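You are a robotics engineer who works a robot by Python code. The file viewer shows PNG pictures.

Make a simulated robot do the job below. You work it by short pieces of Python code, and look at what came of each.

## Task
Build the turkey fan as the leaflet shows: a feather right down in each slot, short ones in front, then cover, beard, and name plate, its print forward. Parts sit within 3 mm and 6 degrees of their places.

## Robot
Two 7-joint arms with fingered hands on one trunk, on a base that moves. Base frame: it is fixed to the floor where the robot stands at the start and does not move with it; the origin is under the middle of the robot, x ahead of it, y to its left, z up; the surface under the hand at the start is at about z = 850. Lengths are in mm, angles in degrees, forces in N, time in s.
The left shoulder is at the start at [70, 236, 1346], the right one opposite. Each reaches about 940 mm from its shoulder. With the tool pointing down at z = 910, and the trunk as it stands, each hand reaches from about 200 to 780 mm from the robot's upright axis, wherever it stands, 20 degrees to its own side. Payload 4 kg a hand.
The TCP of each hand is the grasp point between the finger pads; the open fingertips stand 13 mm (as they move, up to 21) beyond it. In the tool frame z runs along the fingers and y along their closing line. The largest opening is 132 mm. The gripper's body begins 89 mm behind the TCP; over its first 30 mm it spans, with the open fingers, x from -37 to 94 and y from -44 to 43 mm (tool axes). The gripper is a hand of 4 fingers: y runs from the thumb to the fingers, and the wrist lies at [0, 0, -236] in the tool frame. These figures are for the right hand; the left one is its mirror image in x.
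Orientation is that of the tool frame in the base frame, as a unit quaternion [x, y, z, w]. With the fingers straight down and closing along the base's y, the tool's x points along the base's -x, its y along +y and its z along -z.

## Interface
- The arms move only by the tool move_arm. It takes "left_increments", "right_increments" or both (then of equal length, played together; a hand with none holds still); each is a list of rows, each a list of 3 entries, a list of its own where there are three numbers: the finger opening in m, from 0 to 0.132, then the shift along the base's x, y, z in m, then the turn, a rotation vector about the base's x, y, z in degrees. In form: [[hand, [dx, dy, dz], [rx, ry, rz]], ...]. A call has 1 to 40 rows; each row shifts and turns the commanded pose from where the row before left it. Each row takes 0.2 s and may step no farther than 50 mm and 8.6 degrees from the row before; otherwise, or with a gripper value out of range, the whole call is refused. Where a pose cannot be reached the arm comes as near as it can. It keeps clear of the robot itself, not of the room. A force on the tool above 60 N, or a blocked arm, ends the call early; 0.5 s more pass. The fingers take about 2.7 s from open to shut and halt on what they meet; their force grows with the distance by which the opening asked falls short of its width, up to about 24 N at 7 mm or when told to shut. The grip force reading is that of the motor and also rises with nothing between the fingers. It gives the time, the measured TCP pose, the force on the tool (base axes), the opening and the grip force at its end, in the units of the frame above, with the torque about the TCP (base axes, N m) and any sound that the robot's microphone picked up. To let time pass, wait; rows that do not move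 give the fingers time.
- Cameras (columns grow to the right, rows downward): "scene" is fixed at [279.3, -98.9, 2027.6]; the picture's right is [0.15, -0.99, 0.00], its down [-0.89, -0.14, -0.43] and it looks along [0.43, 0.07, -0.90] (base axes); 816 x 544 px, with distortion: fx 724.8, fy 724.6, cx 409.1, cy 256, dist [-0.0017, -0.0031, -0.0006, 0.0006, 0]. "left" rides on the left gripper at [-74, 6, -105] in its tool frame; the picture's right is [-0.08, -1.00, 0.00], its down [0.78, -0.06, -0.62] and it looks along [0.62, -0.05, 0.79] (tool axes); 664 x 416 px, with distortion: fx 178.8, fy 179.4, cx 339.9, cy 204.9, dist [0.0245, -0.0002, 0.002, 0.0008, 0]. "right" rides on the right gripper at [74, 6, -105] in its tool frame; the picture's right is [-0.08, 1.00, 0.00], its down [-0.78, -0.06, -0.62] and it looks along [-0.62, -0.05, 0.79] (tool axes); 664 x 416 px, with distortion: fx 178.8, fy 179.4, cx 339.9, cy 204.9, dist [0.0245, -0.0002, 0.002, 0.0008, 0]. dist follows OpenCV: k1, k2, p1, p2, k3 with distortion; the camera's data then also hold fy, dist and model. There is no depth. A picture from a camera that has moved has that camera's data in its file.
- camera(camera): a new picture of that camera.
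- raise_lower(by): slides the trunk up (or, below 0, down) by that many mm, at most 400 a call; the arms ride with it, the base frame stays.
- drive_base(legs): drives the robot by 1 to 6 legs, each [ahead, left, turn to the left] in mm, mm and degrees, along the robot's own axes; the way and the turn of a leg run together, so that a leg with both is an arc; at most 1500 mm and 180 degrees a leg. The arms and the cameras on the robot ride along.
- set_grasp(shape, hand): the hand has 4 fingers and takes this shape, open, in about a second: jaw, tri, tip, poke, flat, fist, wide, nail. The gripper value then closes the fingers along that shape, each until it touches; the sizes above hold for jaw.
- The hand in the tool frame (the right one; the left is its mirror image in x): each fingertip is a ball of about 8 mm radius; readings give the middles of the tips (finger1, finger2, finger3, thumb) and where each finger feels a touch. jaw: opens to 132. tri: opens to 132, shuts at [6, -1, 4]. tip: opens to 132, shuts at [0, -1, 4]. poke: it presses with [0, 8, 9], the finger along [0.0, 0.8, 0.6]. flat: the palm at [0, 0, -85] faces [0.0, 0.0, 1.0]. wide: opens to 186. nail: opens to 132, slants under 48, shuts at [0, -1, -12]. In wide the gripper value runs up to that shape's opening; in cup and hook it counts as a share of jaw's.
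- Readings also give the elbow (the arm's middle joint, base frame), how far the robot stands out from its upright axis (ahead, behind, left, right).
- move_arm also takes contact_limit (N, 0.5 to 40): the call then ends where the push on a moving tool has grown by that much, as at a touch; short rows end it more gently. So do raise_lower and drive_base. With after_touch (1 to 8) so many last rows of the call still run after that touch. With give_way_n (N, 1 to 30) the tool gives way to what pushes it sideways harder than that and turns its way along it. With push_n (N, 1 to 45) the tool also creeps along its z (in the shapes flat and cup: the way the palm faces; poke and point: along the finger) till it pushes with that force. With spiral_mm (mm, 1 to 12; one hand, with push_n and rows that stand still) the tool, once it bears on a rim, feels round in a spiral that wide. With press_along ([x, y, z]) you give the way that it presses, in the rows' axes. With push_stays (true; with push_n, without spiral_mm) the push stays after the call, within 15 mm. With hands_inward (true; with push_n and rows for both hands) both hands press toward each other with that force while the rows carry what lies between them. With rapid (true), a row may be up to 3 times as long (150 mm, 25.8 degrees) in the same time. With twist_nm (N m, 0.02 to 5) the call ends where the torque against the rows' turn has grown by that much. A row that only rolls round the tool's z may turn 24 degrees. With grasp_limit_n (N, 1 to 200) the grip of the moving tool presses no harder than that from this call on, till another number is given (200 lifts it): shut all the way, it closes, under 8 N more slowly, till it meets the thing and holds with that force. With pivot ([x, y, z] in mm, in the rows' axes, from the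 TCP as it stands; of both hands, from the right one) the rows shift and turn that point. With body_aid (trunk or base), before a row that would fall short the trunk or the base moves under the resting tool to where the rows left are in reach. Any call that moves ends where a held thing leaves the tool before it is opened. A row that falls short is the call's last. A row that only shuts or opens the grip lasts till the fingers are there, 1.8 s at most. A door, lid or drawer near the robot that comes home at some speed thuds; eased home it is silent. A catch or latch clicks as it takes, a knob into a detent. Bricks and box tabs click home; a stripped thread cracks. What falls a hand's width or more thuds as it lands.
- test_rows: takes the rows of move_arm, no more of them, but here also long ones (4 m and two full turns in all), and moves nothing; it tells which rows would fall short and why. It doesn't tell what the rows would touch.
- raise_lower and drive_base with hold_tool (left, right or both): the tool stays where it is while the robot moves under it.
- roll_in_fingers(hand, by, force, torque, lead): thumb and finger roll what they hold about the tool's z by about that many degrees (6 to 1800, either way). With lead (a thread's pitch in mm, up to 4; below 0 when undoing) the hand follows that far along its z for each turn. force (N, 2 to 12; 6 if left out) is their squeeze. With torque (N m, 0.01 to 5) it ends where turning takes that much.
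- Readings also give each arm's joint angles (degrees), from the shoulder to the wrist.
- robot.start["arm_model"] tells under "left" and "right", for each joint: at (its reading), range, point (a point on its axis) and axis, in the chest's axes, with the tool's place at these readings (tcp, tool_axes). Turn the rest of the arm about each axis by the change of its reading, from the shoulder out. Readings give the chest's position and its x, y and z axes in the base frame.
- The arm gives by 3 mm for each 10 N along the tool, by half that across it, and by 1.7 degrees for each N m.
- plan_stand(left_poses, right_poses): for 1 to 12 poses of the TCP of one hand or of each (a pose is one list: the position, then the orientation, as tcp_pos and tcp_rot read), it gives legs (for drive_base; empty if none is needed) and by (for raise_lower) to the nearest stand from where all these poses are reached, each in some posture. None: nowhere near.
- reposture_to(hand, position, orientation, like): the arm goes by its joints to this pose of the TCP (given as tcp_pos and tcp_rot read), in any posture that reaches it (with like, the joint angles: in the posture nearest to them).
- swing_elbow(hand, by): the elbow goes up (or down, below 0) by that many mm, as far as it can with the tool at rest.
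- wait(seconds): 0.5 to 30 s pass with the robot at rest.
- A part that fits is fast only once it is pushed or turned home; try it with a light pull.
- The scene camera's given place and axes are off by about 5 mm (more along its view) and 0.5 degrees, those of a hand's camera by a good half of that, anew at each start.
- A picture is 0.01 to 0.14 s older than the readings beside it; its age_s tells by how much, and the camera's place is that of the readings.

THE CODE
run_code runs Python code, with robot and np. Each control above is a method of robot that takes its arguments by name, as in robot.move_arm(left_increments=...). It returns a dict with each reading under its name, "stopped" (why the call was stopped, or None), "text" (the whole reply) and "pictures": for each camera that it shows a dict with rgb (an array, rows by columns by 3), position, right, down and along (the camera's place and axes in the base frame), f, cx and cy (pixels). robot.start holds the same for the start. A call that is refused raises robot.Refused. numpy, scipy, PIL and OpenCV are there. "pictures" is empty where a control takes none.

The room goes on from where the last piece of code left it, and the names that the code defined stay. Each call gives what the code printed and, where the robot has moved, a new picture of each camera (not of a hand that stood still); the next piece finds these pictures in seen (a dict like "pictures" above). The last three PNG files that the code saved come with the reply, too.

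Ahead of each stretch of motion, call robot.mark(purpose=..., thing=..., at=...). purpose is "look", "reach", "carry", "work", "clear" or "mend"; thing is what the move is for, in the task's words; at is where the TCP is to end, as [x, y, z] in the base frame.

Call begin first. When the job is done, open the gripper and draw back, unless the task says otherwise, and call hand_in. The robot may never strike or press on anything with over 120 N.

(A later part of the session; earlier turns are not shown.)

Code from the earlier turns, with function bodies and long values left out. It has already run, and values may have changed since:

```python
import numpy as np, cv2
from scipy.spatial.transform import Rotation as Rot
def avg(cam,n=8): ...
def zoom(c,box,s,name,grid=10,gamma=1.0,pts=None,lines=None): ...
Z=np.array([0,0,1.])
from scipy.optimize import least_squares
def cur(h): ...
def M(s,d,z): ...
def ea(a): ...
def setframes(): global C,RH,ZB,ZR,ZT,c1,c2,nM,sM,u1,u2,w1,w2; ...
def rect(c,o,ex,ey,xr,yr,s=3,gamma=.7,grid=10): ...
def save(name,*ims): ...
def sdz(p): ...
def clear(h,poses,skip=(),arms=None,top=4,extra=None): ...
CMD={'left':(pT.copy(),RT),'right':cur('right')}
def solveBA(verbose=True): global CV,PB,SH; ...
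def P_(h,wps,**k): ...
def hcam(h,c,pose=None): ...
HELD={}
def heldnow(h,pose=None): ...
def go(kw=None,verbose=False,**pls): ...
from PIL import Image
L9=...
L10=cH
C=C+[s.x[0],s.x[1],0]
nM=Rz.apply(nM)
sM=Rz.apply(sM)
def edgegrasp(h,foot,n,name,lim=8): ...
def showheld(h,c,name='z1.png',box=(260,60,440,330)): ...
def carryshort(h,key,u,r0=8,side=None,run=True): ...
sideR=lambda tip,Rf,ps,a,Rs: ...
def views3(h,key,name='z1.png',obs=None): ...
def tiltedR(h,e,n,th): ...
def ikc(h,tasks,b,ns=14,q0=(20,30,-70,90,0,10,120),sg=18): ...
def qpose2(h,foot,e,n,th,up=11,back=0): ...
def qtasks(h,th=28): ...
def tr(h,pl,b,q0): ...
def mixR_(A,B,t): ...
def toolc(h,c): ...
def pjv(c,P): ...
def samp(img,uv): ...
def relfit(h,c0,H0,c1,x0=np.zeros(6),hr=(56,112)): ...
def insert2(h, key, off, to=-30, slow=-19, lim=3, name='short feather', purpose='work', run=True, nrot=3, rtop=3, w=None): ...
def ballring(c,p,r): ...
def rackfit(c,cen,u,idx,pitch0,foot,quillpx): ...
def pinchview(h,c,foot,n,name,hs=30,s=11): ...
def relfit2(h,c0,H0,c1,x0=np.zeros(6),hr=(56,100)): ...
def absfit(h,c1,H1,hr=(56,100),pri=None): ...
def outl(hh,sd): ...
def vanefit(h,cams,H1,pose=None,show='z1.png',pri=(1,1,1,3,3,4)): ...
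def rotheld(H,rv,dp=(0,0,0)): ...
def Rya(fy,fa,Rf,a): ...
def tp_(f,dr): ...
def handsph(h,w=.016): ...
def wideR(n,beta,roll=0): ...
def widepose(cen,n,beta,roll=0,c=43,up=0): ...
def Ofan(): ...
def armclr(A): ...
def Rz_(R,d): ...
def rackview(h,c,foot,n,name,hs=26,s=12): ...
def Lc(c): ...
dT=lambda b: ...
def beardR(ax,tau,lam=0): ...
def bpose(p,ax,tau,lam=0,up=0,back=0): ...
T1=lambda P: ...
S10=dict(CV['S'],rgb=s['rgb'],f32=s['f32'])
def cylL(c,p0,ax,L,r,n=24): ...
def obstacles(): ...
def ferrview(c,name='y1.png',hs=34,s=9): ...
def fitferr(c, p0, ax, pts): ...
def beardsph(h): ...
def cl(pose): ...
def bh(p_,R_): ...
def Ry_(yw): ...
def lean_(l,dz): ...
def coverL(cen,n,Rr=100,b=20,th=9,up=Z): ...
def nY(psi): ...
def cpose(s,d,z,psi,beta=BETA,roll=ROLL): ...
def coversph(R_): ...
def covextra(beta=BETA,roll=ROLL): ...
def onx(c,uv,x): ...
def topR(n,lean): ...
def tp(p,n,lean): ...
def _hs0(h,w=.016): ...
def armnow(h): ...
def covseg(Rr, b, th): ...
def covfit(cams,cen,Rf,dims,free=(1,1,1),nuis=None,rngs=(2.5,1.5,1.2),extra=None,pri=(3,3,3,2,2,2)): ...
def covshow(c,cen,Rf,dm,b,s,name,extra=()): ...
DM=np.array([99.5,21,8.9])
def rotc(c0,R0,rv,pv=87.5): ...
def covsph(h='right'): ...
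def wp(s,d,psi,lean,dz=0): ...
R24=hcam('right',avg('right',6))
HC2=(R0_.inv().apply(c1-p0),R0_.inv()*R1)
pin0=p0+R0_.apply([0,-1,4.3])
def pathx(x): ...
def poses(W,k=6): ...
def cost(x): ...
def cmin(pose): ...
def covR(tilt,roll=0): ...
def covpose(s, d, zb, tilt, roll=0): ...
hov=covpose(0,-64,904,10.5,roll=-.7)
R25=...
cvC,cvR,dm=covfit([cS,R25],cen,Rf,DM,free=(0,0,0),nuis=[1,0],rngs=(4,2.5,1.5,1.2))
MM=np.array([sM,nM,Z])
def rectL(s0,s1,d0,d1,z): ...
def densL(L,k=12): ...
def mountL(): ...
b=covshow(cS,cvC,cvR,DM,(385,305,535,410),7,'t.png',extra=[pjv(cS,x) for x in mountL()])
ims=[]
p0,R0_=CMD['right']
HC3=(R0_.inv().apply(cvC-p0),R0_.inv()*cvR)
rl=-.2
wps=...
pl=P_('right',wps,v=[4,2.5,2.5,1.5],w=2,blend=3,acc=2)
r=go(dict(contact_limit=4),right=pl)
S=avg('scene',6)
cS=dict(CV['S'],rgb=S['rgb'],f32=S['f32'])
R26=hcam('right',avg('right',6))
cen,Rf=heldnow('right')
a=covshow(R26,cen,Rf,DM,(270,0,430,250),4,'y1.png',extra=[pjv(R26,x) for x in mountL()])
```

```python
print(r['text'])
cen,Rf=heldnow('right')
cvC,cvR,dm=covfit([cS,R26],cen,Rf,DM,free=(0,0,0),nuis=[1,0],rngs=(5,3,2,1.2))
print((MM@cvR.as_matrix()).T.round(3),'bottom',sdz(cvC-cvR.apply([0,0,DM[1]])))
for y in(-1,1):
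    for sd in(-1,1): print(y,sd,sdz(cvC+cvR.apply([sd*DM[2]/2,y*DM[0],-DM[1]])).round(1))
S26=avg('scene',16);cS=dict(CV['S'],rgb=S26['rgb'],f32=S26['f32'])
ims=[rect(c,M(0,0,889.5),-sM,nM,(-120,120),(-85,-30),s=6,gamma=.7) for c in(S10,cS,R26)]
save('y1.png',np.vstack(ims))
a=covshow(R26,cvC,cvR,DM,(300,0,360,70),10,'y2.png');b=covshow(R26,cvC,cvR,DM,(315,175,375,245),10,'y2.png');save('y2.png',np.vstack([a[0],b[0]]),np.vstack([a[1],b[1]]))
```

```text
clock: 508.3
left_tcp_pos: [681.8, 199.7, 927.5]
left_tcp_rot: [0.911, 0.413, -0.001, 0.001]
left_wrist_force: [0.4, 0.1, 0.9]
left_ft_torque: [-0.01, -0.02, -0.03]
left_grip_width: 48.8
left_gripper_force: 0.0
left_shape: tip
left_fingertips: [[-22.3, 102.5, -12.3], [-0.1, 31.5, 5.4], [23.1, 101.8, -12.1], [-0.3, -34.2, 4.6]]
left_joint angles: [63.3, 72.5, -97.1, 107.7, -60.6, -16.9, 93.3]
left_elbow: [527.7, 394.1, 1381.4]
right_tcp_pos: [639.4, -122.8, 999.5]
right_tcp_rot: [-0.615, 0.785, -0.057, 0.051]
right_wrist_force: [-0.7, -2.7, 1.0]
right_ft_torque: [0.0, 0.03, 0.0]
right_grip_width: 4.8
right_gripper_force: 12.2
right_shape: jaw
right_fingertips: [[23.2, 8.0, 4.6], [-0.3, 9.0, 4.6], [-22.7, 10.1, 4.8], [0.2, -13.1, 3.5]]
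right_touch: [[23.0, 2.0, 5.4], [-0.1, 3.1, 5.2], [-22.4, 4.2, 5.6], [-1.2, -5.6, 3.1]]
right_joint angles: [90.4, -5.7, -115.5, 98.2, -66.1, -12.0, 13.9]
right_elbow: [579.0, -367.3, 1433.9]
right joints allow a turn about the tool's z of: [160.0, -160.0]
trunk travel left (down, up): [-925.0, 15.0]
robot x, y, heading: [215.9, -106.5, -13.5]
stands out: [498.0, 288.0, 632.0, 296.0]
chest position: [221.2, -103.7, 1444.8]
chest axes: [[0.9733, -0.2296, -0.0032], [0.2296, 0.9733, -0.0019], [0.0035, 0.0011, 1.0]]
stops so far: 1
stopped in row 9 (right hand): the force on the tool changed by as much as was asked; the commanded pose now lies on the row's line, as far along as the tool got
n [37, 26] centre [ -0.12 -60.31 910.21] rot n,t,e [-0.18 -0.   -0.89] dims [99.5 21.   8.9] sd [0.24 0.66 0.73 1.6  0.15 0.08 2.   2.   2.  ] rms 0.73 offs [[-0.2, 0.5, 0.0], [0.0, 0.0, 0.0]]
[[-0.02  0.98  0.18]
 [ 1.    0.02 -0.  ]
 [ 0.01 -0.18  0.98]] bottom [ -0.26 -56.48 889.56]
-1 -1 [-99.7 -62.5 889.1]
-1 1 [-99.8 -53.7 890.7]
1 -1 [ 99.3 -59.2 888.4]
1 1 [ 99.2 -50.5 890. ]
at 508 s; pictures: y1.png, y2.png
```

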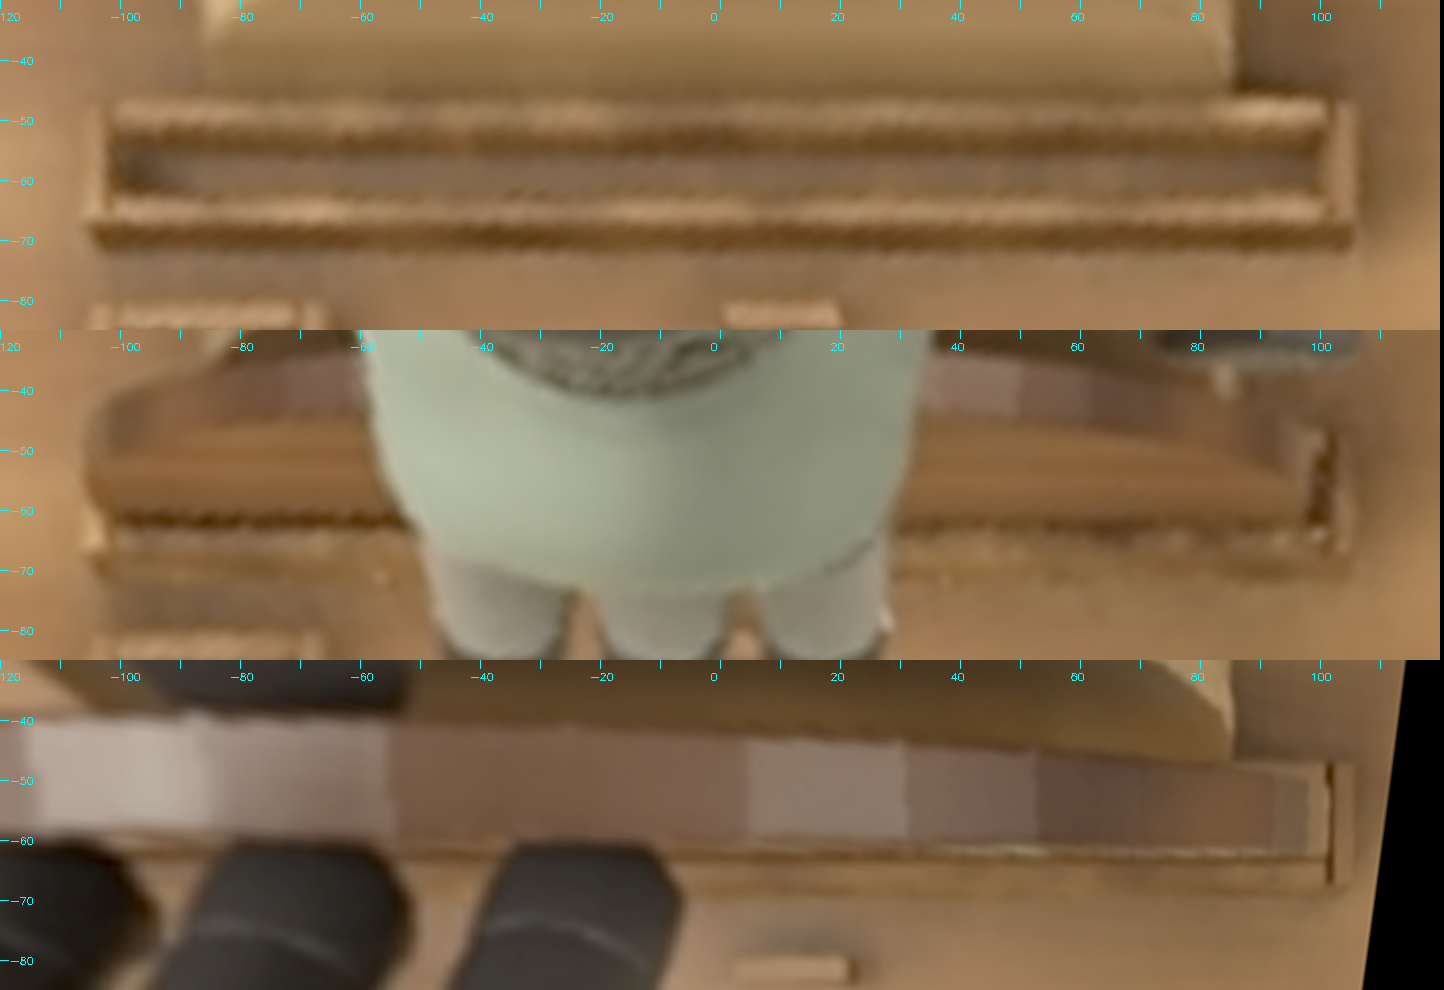

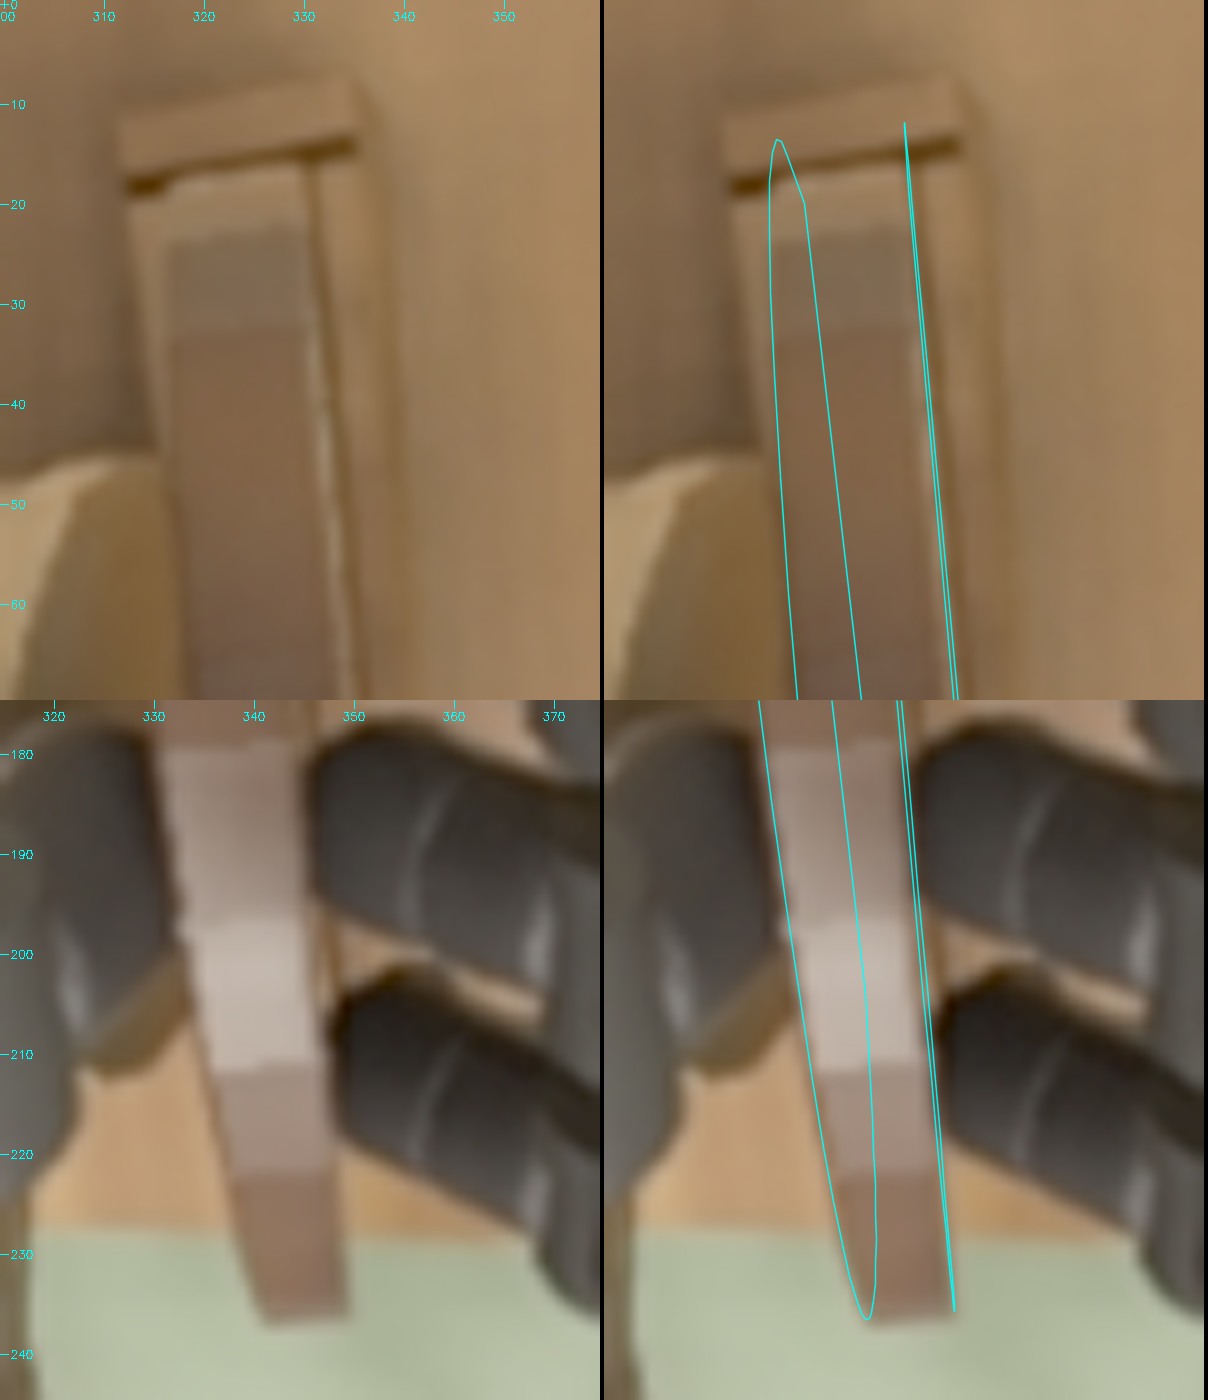

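```python
from scipy.ndimage import map_coordinates,gaussian_filter1d
from scipy.signal import find_peaks
def rimprof(c,pose,HC):
    # angle of view rays in the cover's plane, rim profile
    cen=pose[0]+pose[1].apply(HC[0]);Rf=pose[1]*HC[1];o=Rf.inv().apply(c['position']-cen)
    an=np.arange(-14,55,.05);pts=[]
    for a_ in np.radians(an):
        dv=np.array([np.sin(a_),-np.cos(a_)]);b_=o[1:]@dv;ds=b_*b_-(o[1:]@o[1:]-100**2);t=-b_-np.sqrt(max(ds,0));pts.append(o[1:]+dv*t)
    pts=np.array(pts);pr=0
    for nn in(-2,-1,0,1,2):
        uv=pjv(c,cen+Rf.apply(np.c_[np.full(len(pts),nn),pts]));pr=pr+np.stack([map_coordinates(c['f32'][...,k],[uv[:,1],uv[:,0]],order=1,mode='nearest') for k in range(3)],1)/5
    g=np.linalg.norm(gaussian_filter1d(pr,3,axis=0,order=1),axis=1);pk=find_peaks(g,height=.18,distance=8)[0]
    print('cam',o.round(1),[(round(an[i],2),round(float(np.degrees(np.arctan2(pts[i,1],pts[i,0]))),1),round(g[i],1)) for i in pk]);return o,an[pk]
pose26=CMD['right'];pose25=hov;pose24=(np.array(tp(pin0,nY(0),0)[0]),tp(pin0,nY(0),0)[1])
for c,ps in((R24,pose24),(R25,pose25),(R26,pose26)): rimprof(c,ps,HC3)
```

```text
cam [ -5.1 -73.  198. ] [(np.float64(-9.8), 170.2, np.float64(0.2)), (np.float64(-7.6), 162.7, np.float64(4.9)), (np.float64(-6.75), 156.6, np.float64(3.0)), (np.float64(-5.25), 150.0, np.float64(0.8)), (np.float64(-4.85), 148.7, np.float64(0.6)), (np.float64(-4.35), 147.1, np.float64(0.4)), (np.float64(-1.9), 140.8, np.float64(0.2)), (np.float64(-1.1), 139.1, np.float64(0.4)), (np.float64(-0.65), 138.2, np.float64(0.4)), (np.float64(0.0), 136.9, np.float64(0.5)), (np.float64(5.4), 128.1, np.float64(1.3)), (np.float64(7.8), 124.8, np.float64(0.2)), (np.float64(8.55), 123.9, np.float64(0.3)), (np.float64(9.05), 123.2, np.float64(0.2)), (np.float64(9.55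), 122.6, np.float64(0.2)), (np.float64(11.1), 120.7, np.float64(1.4)), (np.float64(17.55), 113.2, np.float64(0.6)), (np.float64(24.15), 105.9, np.float64(0.3)), (np.float64(30.6), 98.3, np.float64(1.3)), (np.float64(36.15), 90.8, np.float64(2.4)), (np.float64(40.7), 83.2, np.float64(1.8)), (np.float64(44.0), 75.8, np.float64(1.8)), (np.float64(47.0), 65.1, np.float64(0.3)), (np.float64(47.8), 60.3, np.float64(1.8)), (np.float64(48.55), 48.6, np.float64(2.3))]
cam [ -5.1 -73.  198. ] [(np.float64(-9.2), 170.8, np.float64(1.5)), (np.float64(-8.15), 171.9, np.float64(5.3)), (np.float64(-7.7), 163.8, np.float64(2.5)), (np.float64(-7.05), 158.4, np.float64(3.7)), (np.float64(-5.45), 150.8, np.float64(0.9)), (np.float64(-5.05), 149.3, np.float64(0.4)), (np.float64(-4.3), 146.9, np.float64(0.4)), (np.float64(-3.4), 144.4, np.float64(0.3)), (np.float64(-2.95), 143.3, np.float64(0.2)), (np.float64(-2.4), 141.9, np.float64(0.2)), (np.float64(-1.8), 140.6, np.float64(0.3)), (np.float64(-1.05), 139.0, np.float64(0.5)), (np.float64(-0.1), 137.1, np.float64(0.4)), (np.float64(0.7), 135.6, np.float64(0.4)), (np.float64(5.35), 128.2, np.float64(2.7)), (np.float64(7.65), 125.0, np.float64(0.3)), (np.float64(8.7), 123.7, np.float64(0.3)), (np.float64(9.3), 122.9, np.float64(0.2)), (np.float64(11.1), 120.7, np.float64(2.0)), (np.float64(17.55), 113.2, np.float64(2.2)), (np.float64(24.25), 105.8, np.float64(0.4)), (np.float64(29.2), 100.0, np.float64(0.2)), (np.float64(30.7), 98.2, np.float64(3.2)), (np.float64(32.1), 96.4, np.float64(0.8)), (np.float64(32.65), 95.7, np.float64(0.8)), (np.float64(34.1), 93.7, np.float64(0.7)), (np.float64(36.15), 90.8, np.float64(1.5)), (np.float64(38.4), 87.3, np.float64(0.3)), (np.float64(40.7), 83.2, np.float64(6.0)), (np.float64(42.25), 80.0, np.float64(0.3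)), (np.float64(42.75), 78.9, np.float64(0.3)), (np.float64(43.95), 75.9, np.float64(2.3)), (np.float64(46.4), 67.9, np.float64(0.3)), (np.float64(46.95), 65.4, np.float64(0.2)), (np.float64(48.35), 54.4, np.float64(7.9)), (np.float64(50.5), 50.5, np.float64(0.7)), (np.float64(52.8), 52.8, np.float64(0.3))]
cam [ -5.1 -73.  198. ] [(np.float64(-9.0), 171.0, np.float64(1.3)), (np.float64(-8.45), 171.6, np.float64(2.6)), (np.float64(-7.75), 164.4, np.float64(4.0)), (np.float64(-7.35), 160.5, np.float64(7.0)), (np.float64(-6.5), 155.3, np.float64(3.5)), (np.float64(-5.5), 150.9, np.float64(0.2)), (np.float64(-5.05), 149.3, np.float64(1.0)), (np.float64(-4.55), 147.7, np.float64(0.3)), (np.float64(-1.7), 140.4, np.float64(0.3)), (np.float64(-0.75), 138.4, np.float64(0.4)), (np.float64(0.3), 136.3, np.float64(0.4)), (np.float64(0.8), 135.4, np.float64(0.2)), (np.float64(1.45), 134.3, np.float64(0.2)), (np.float64(5.35), 128.2, np.float64(2.3)), (np.float64(7.55), 125.2, np.float64(0.3)), (np.float64(8.7), 123.7, np.float64(0.3)), (np.float64(9.3), 122.9, np.float64(0.2)), (np.float64(10.9), 120.9, np.float64(2.8)), (np.float64(17.3), 113.5, np.float64(2.2)), (np.float64(21.65), 108.7, np.float64(0.2)), (np.float64(23.05), 107.1, np.float64(0.3)), (np.float64(30.35), 98.6, np.float64(2.7)), (np.float64(31.2), 97.5, np.float64(0.4)), (np.float64(32.15), 96.3, np.float64(0.4)), (np.float64(33.2), 95.0, np.float64(0.7)), (np.float64(33.9), 94.0, np.float64(0.7)), (np.float64(35.85), 91.2, np.float64(3.1)), (np.float64(36.8), 89.8, np.float64(1.1)), (np.float64(38.2), 87.6, np.float64(0.5)), (np.float64(40.55), 83.5, np.float64(5.0)), (np.float64(42.55), 79.3, np.float64(0.3)), (np.float64(43.95), 75.9, np.float64(2.7)), (np.float64(46.5), 67.5, np.float64(0.5)), (np.float64(48.75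), 48.8, np.float64(7.2)), (np.float64(50.3), 50.3, np.float64(0.6)), (np.float64(51.1), 51.1, np.float64(0.4)), (np.float64(52.55), 52.6, np.float64(0.6)), (np.float64(53.15), 53.2, np.float64(0.5))]
at 508 s; pictures: none, as the robot has not moved
```

```python
def inplane(o,obs,near,far):
    def f(x):
        r=[];cs,sn=np.cos(np.radians(x[2])),np.sin(np.radians(x[2]));Rm=np.array([[cs,-sn],[sn,cs]])
        V=lambda a:(Rm@(x[3]*np.array([np.cos(np.radians(a)),np.sin(np.radians(a))])))+x[:2]-o[1:]
        ang=lambda v:np.degrees(np.arctan2(v[0],-v[1]))
        for a,m in obs:r.append((ang(V(a))-m)/.08)
        A=[ang(V(a)) for a in np.arange(0,181,7.5)]
        r+= [(min(A)-near)/.2,(max(A)-far)/.08,(x[3]-100)/.3];return np.array(r)
    s=least_squares(f,[0,0,0,100.]);print(s.x.round(2),'sd',np.sqrt(np.diag(np.linalg.inv(s.jac.T@s.jac))).round(2),s.fun.round(1));return s.x
o=np.array([-5.1,-73,198.]);VA=[157.5,150,127.5,120,112.5,97.5,90,82.5,75]
x24=inplane(o,list(zip(VA,[-6.75,-5.25,5.4,11.1,17.55,30.6,36.15,40.7,44.0])),-7.6,48.55)
x25=inplane(o,list(zip(VA,[-7.05,-5.45,5.35,11.1,17.55,30.7,36.15,40.7,43.95])),-8.1,48.35)
x26=inplane(o,list(zip(VA,[-6.5,-5.05,5.35,10.9,17.3,30.35,35.85,40.55,43.95])),-7.35,48.75)
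def applyin(pose,HC,x):
    cen=pose[0]+pose[1].apply(HC[0]);Rf=pose[1]*HC[1];return cen+Rf.apply([0,x[0],x[1]]),Rf*Rot.from_euler('x',x[2],degrees=True)
def corners(cen,Rf):
    print('axes',(MM@Rf.as_matrix()).T.round(4).tolist())
    for y in(-1,1): print([sdz(cen+Rf.apply([sd*DM[2]/2,y*100,-DM[1]])).round(1).tolist() for sd in(-1,1)])
for nm,ps,x,cams in(('25',pose25,x25,None),('26',pose26,x26,[cS,R26])):
    cen,Rf=applyin(ps,HC3,x);print(nm);corners(cen,Rf)
    if cams: cvC,cvR,dm=covfit(cams,cen,Rf,(100,21,8.9),free=(0,0,0),nuis=[1,0],rngs=(3,2,1.2),pri=(3,.3,.3,.1,2,2));corners(cvC,cvR)
b=covshow(cS,cvC,cvR,(100,21,8.9),(392,312,532,385),10,'y1.png');save('y1.png',np.vstack(b))
```

```text
[  0.87  -0.34   1.15 100.  ] sd [0.29 0.62 0.13 0.3 ] [-0.4  0.4  0.3  0.1 -0.   0.   0.  -0.8  0.1 -0.8  0.6 -0. ]
[ -0.19  -0.25   0.53 100.  ] sd [0.29 0.62 0.13 0.3 ] [-0.2 -0.2  0.   0.1  0.5 -0.5  0.5 -0.9  0.1  0.   0.5 -0. ]
[  1.97  -0.57   2.01 100.  ] sd [0.29 0.63 0.13 0.3 ] [-0.3  0.3 -0.1  0.3 -0.1 -0.4  1.  -0.8 -0.1 -0.3  0.3  0. ]
25
axes [[0.0084, 0.9833, 0.182], [1.0, -0.009, 0.0023], [-0.0039, -0.182, 0.9833]]
[[-100.4, -67.6, 903.2], [-100.3, -58.8, 904.8]]
[[99.6, -69.4, 903.6], [99.6, -60.6, 905.2]]
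26
axes [[0.0, 0.9833, 0.1822], [0.9995, -0.0057, 0.031], [-0.0315, -0.1821, 0.9828]]
[[-97.2, -60.0, 884.3], [-97.2, -51.3, 885.9]]
[[102.7, -61.2, 890.5], [102.7, -52.4, 892.1]]
n [40, 30] centre [  2.01 -60.63 908.67] rot n,t,e [-0.    0.6  -0.47] dims [100.   21.    8.9] sd [0.21 0.24 0.28 0.1  0.14 0.07 2.   2.   2.  ] rms 0.86 offs [[-0.4, 0.3, 0.1], [0.0, 0.0, 0.0]]
axes [[-0.0079, 0.9851, 0.1717], [0.9995, 0.0024, 0.0325], [-0.0316, -0.1719, 0.9846]]
[[-97.2, -61.6, 884.0], [-97.3, -52.9, 885.5]]
[[102.7, -61.2, 890.5], [102.6, -52.4, 892.0]]
at 508 s; pictures: y1.png
```

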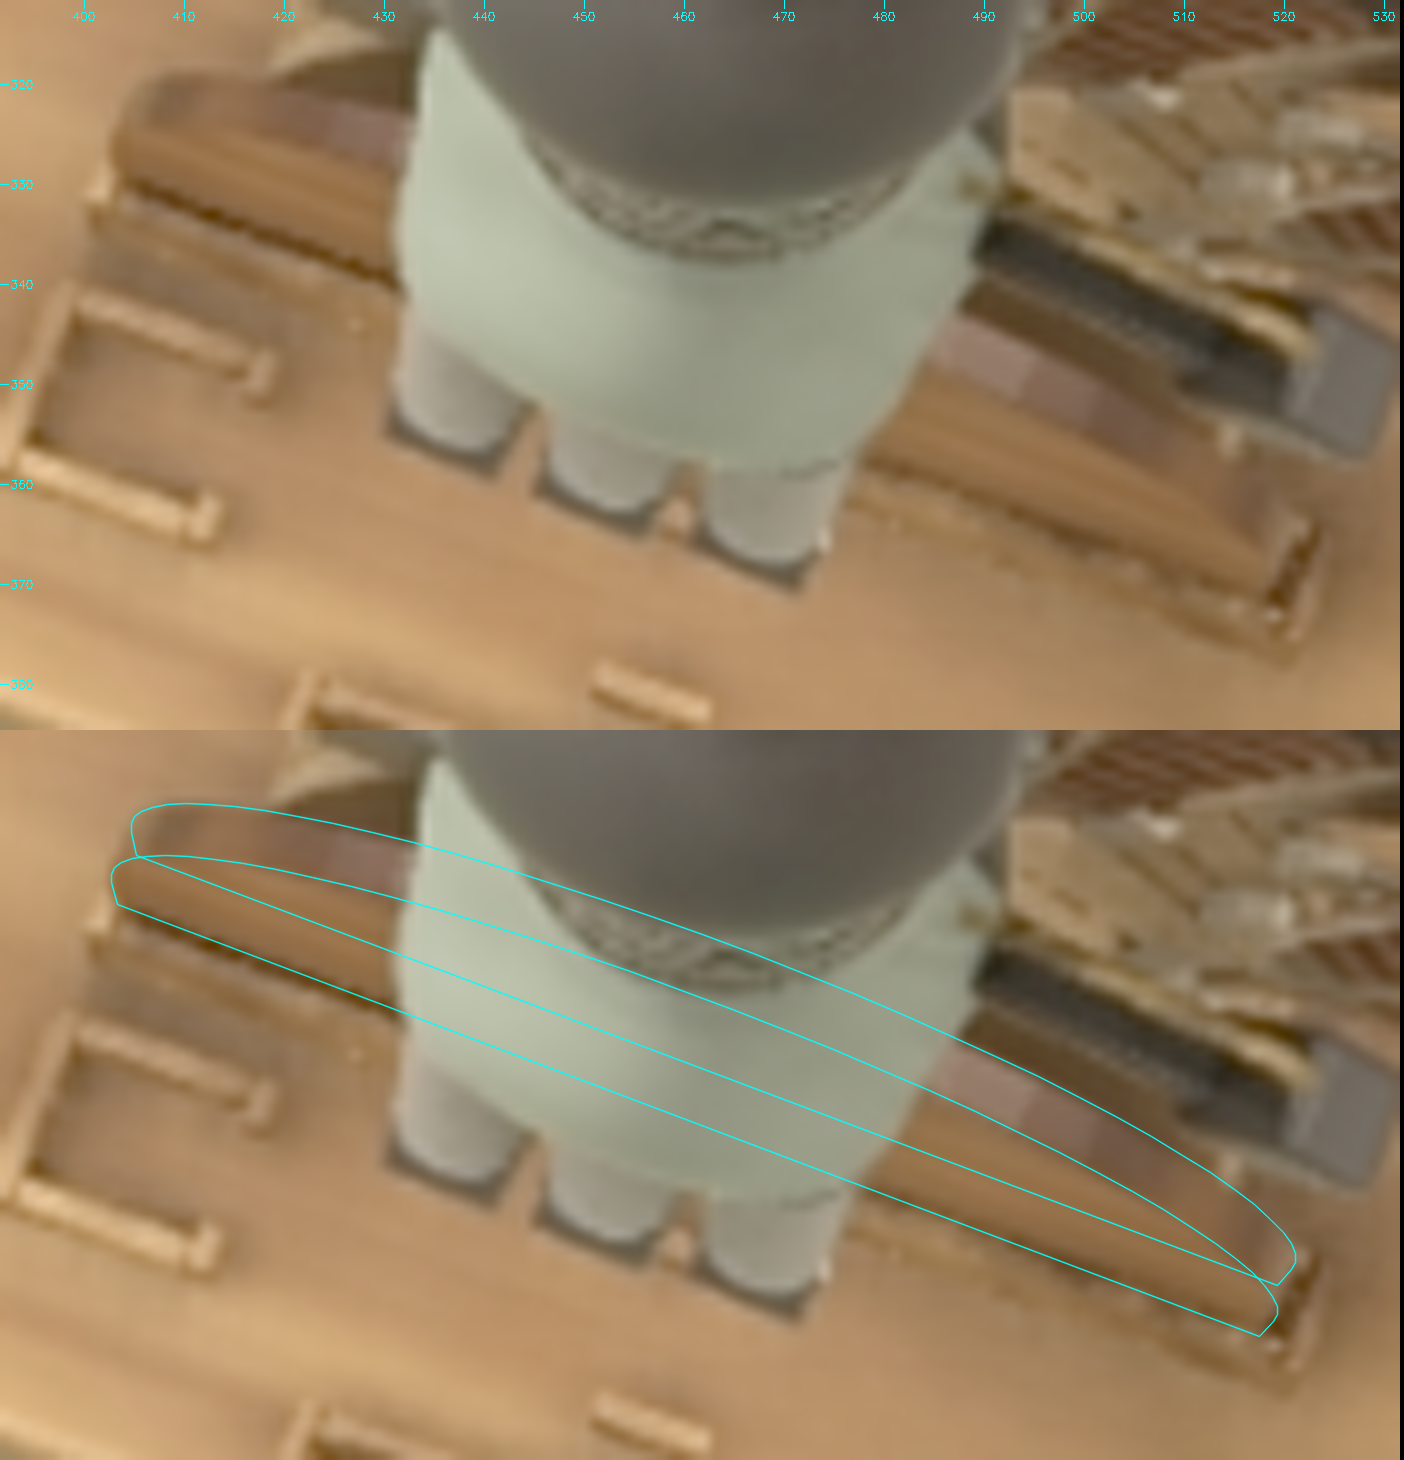

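```python
DM=(100,21,8.9)
p0,R0_=CMD['right'];HC4=(R0_.inv().apply(cvC-p0),R0_.inv()*cvR);HELD['right']=HC4
b0=sdz(cvC-cvR.apply([0,0,21]));print(b0)
x=covpose(*b0,9.9,1.85);print(x[0]-p0,np.degrees((x[1]*R0_.inv()).as_rotvec()))
x=covpose(*b0,9.9,-1.85);print(x[0]-p0,np.degrees((x[1]*R0_.inv()).as_rotvec()))
```

```text
[  2.67 -57.02 888.  ]
[-0.02 -0.09 -0.  ] [-0.04 -0.    0.45]
[ 1.51  7.08 -0.02] [-3.6   0.77 -0.18]
at 508 s; pictures: none, as the robot has not moved
```

```python
robot.mark(purpose='carry',thing='cover',at=covpose(0,-54.9,873,10,0)[0].tolist())
wps=[covpose(2.3,-56.8,890.0,9.9,1.85),covpose(-.5,-56.4,889.6,9.9,1.85)]
pl=P_('right',wps,v=1.6,w=2,blend=1,acc=1);r=go(right=pl);print(MM@np.array(r['right_wrist_force']))
wps=[covpose(-.5,-56.1,883,9.9,1.6),covpose(0,-55.2,876,9.9,.2),covpose(0,-54.9,873,9.9,0),covpose(0,-54.7,869.5,9.9,0)]
pl=P_('right',wps,v=[2,2.5,1.5,1.5],w=1,blend=2,acc=1.5)
r=go(dict(contact_limit=4),right=pl);print(r['stopped'])
cen,Rf=heldnow('right',cur('right'));print('bottom',sdz(cen-Rf.apply([0,0,DM[1]])),'F in M',MM@np.array(r['right_wrist_force']))
S=avg('scene',10);cS=dict(CV['S'],rgb=S['rgb'],f32=S['f32']);R27=hcam('right',avg('right',6));pose27=CMD['right']
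cen,Rf=heldnow('right')
a=covshow(R27,cen,Rf,DM,(270,0,430,250),4,'y1.png',extra=[pjv(R27,x) for x in mountL()]);save('y1.png',a[0],a[1])
save('y2.png',np.vstack([rect(c,M(0,0,889.5),-sM,nM,(-120,120),(-85,-30),s=6,gamma=.7) for c in(cS,R27)]))
```

```text
right rows 4 err [-0.44  0.02  0.78] [-0.07  0.25 -0.11]
stopped: None clock 510.1
right pos [640.0, -125.9, 1002.0] rot [-0.618, 0.783, -0.056, 0.051] F [0.9, 0.3, 0.2] w 4.6 gf 11.7 q [90.7, -5.1, -115.4, 98.9, -66.1, -11.9, 13.4] elbow [579.0, -374.6, 1436.8]
[0.48 0.82 0.2 ]
right rows 13 err [-2.76 -3.3  19.64] [ 1.62 -0.2   0.2 ]
stopped: stopped in row 4 (right hand): the force on the tool changed by as much as was asked; the commanded pose now lies on the row's line, as far along as the tool got clock 511.4
right pos [640.2, -125.5, 1000.8] rot [-0.618, 0.783, -0.057, 0.051] F [-0.5, 1.9, 0.3] w 4.6 gf 11.6 q [90.6, -5.1, -115.4, 98.7, -66.1, -11.9, 13.4] elbow [579.1, -373.8, 1435.3]
stopped in row 4 (right hand): the force on the tool changed by as much as was asked; the commanded pose now lies on the row's line, as far along as the tool got
bottom [ -0.57 -57.   889.12] F in M [ 1.75 -0.88  0.3 ]
at 511 s; pictures: scene, y1.png, y2.png
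```

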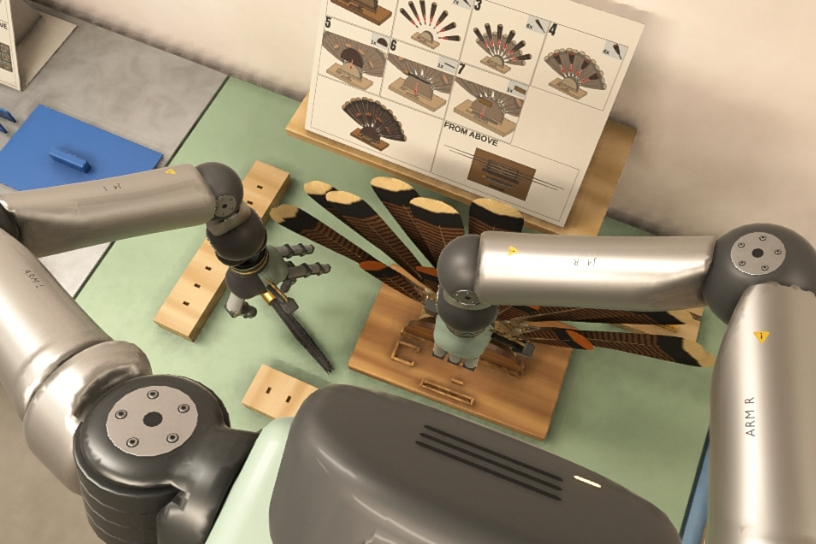

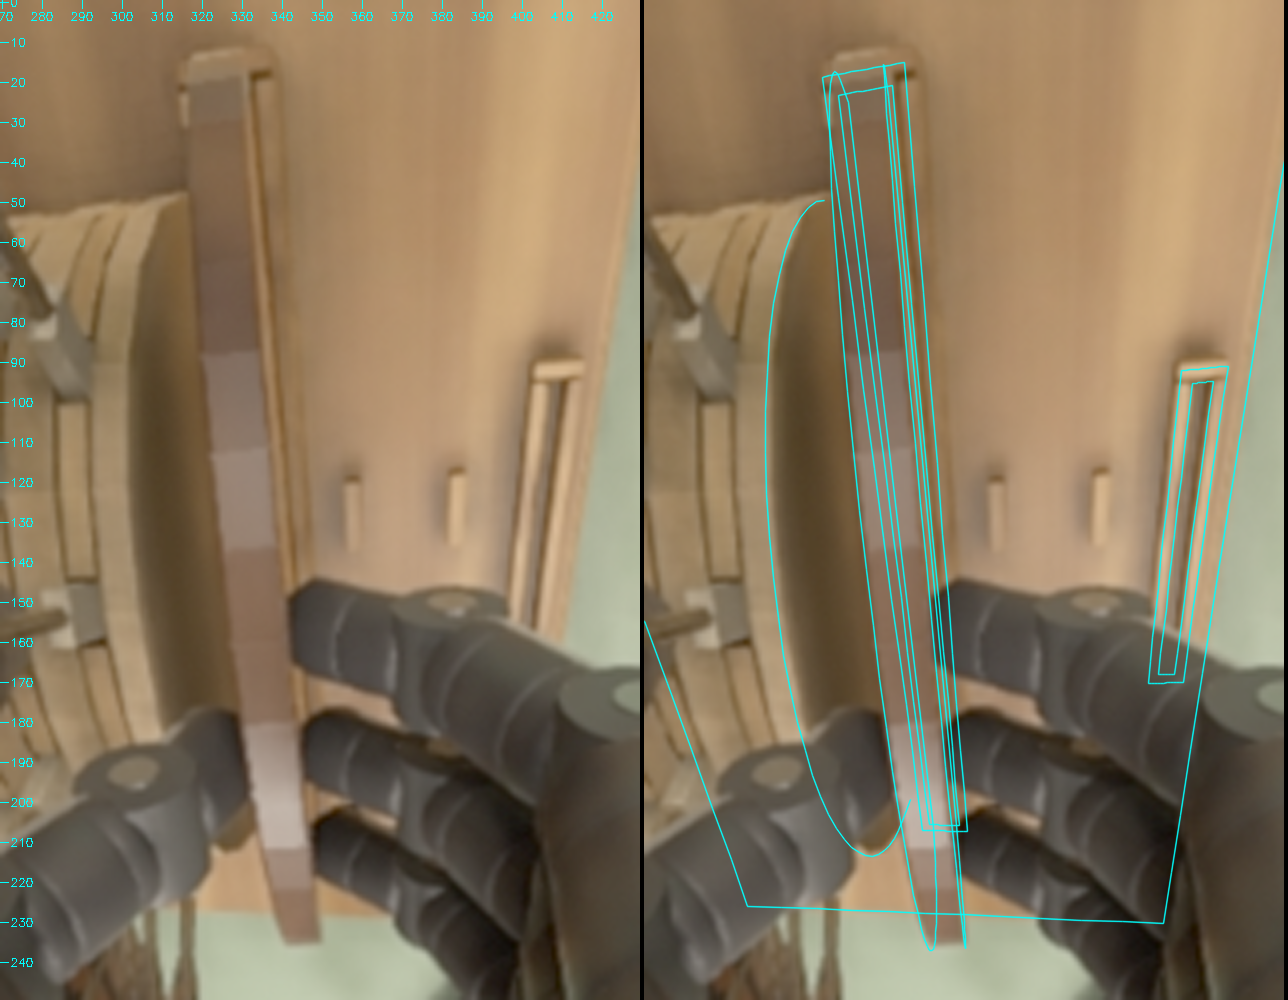

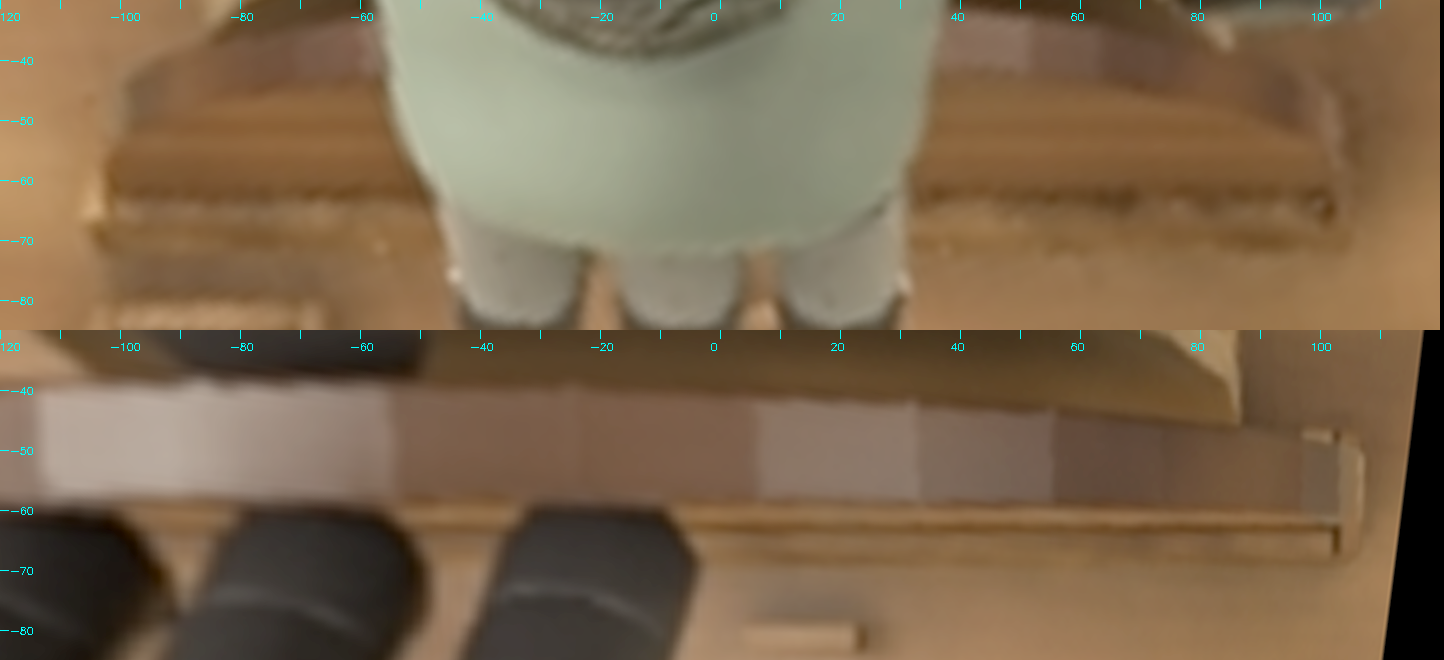

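```python
o_,pk=rimprof(R27,pose27,HC3)
print(sdz(pose26[0]).round(2),sdz(pose27[0]).round(2),MM@pose26[1].apply([0,0,1]),MM@pose27[1].apply([0,0,1]))
print(r['text'][r['text'].find('right_tcp'):][:600])
ims=[]
for c in(R26,R27):
    zoom(c,(305,2,345,42),16,'y1.png',5,gamma=.6);ims.append(np.array(Image.open('y1.png')))
save('y1.png',*ims)
```

```text
cam [ -5.1 -73.  198. ] [(np.float64(-8.7), 171.3, np.float64(1.2)), (np.float64(-8.05), 172.0, np.float64(6.2)), (np.float64(-7.65), 163.2, np.float64(2.0)), (np.float64(-7.0), 158.0, np.float64(3.7)), (np.float64(-5.4), 150.6, np.float64(0.8)), (np.float64(-4.9), 148.8, np.float64(0.2)), (np.float64(-4.5), 147.6, np.float64(0.3)), (np.float64(-3.3), 144.2, np.float64(0.2)), (np.float64(-2.75), 142.8, np.float64(0.3)), (np.float64(-2.0), 141.0, np.float64(0.2)), (np.float64(-1.1), 139.1, np.float64(0.4)), (np.float64(-0.65), 138.2, np.float64(0.4)), (np.float64(0.1), 136.7, np.float64(0.4)), (np.float64(0.7), 135.6, np.float64(0.5)), (np.float64(5.4), 128.1, np.float64(2.6)), (np.float64(7.45), 125.3, np.float64(0.3)), (np.float64(8.45), 124.0, np.float64(0.3)), (np.float64(8.95), 123.4, np.float64(0.3)), (np.float64(9.6), 122.5, np.float64(0.3)), (np.float64(11.15), 120.6, np.float64(2.0)), (np.float64(17.55), 113.2, np.float64(2.2)), (np.float64(24.35), 105.7, np.float64(0.5)), (np.float64(25.05), 104.9, np.float64(0.2)), (np.float64(30.7), 98.2, np.float64(2.9)), (np.float64(32.3), 96.1, np.float64(0.8)), (np.float64(32.95), 95.3, np.float64(0.8)), (np.float64(33.95), 93.9, np.float64(0.7)), (np.float64(35.55), 91.7, np.float64(1.3)), (np.float64(36.1), 90.9, np.float64(1.2)), (np.float64(37.0), 89.5, np.float64(1.0)), (np.float64(38.55), 87.0, np.float64(0.3)), (np.float64(40.7), 83.2, np.float64(6.1)), (np.float64(41.5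), 81.6, np.float64(0.2)), (np.float64(42.65), 79.1, np.float64(0.3)), (np.float64(43.95), 75.9, np.float64(2.3)), (np.float64(47.0), 65.1, np.float64(0.2)), (np.float64(48.4), 53.5, np.float64(7.9)), (np.float64(49.3), 49.3, np.float64(0.3)), (np.float64(50.5), 50.5, np.float64(0.5)), (np.float64(51.2), 51.2, np.float64(0.5)), (np.float64(52.4), 52.4, np.float64(0.6)), (np.float64(53.2), 53.2, np.float64(0.5))]
[ -0.56 -78.04 999.62] [  -3.8   -77.4  1000.79] [ 0.01  0.15 -0.99] [ 0.01  0.15 -0.99]
right_tcp_pos: [640.2, -125.5, 1000.8]
right_tcp_rot: [-0.618, 0.783, -0.057, 0.051]
right_wrist_force: [-0.5, 1.9, 0.3]
right_ft_torque: [-0.02, -0.01, 0.0]
right_grip_width: 4.6
right_gripper_force: 11.6
right_shape: jaw
right_fingertips: [[23.2, 8.0, 4.6], [-0.3, 9.0, 4.6], [-22.7, 10.1, 4.8], [0.2, -13.1, 3.5]]
right_touch: [[22.9, 2.0, 4.8], [-0.2, 3.0, 5.4], [-22.6, 3.7, 5.2], [-0.1, -6.5, 4.3]]
right_joint angles: [90.6, -5.1, -115.4, 98.7, -66.1, -11.9, 13.4]
right_elbow: [579.1, -373.8, 1435.3]
right joints allow a turn about the tool's z of: [160.0, -170.0]
trunk travel left (down, u
at 511 s; pictures: y1.png
```

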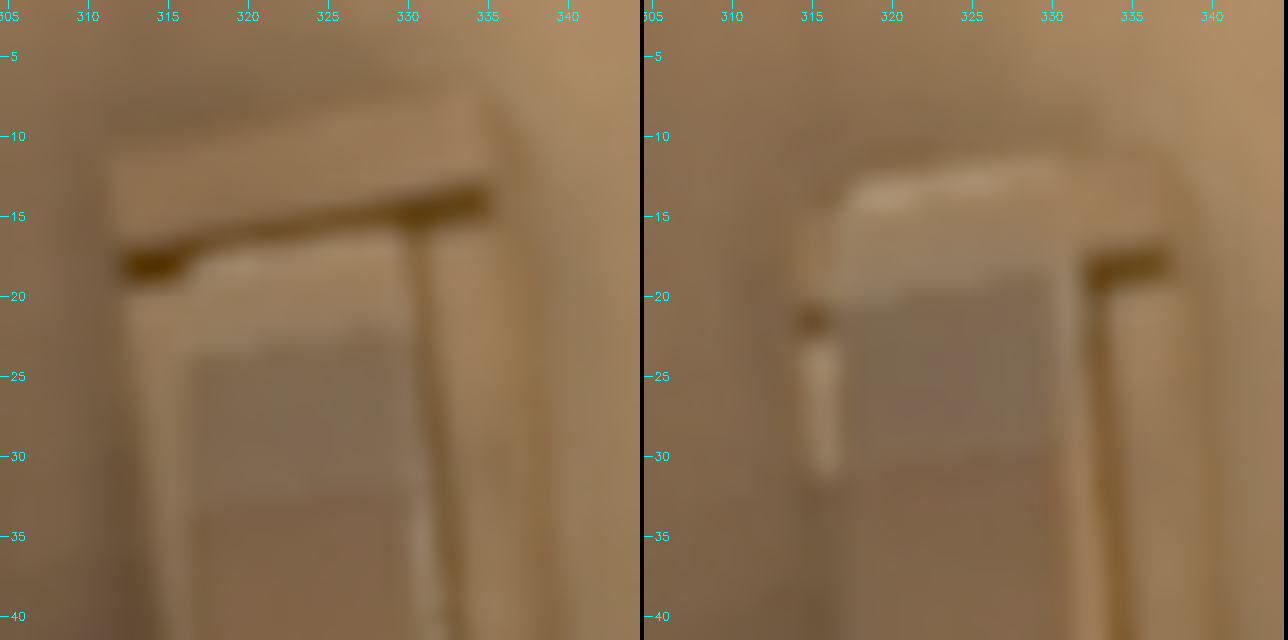

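```python
cen,Rf=applyin(pose27,HC3,x25);corners(cen,Rf)
cvC,cvR,dm=covfit([cS,R27],cen,Rf,(100,21,8.9),free=(0,0,0),nuis=[1,0],rngs=(3,2,1.2),pri=(3,.3,.3,.1,2,2));corners(cvC,cvR)
b=covshow(cS,cvC,cvR,(100,21,8.9),(392,312,532,385),10,'y1.png');save('y1.png',np.vstack(b))
print(sdz(cur('right')[0]),sdz(CMD['right'][0]),np.degrees((cur('right')[1]*CMD['right'][1].inv()).as_rotvec()))
```

```text
axes [[0.0079, 0.9832, 0.1825], [0.9999, -0.0089, 0.0047], [-0.0063, -0.1824, 0.9832]]
[[-103.2, -59.1, 888.4], [-103.1, -50.4, 890.0]]
[[96.8, -60.9, 889.3], [96.9, -52.1, 890.9]]
n [40, 36] centre [ -3.25 -60.92 909.92] rot n,t,e [ 0.    1.15 -0.45] dims [100.   21.    8.9] sd [0.19 0.25 0.28 0.1  0.13 0.07 2.   2.   2.  ] rms 0.88 offs [[-0.2, 1.1, 0.2], [0.0, 0.0, 0.0]]
axes [[0.0003, 0.9867, 0.1627], [1.0, -0.0013, 0.0061], [-0.0062, -0.1627, 0.9867]]
[[-103.1, -61.8, 887.9], [-103.1, -53.0, 889.3]]
[[96.9, -62.0, 889.1], [96.9, -53.2, 890.5]]
[  -3.46  -77.74 1000.8 ] [  -3.8   -77.4  1000.79] [-0.15  0.18 -0.12]
at 511 s; pictures: y1.png
```

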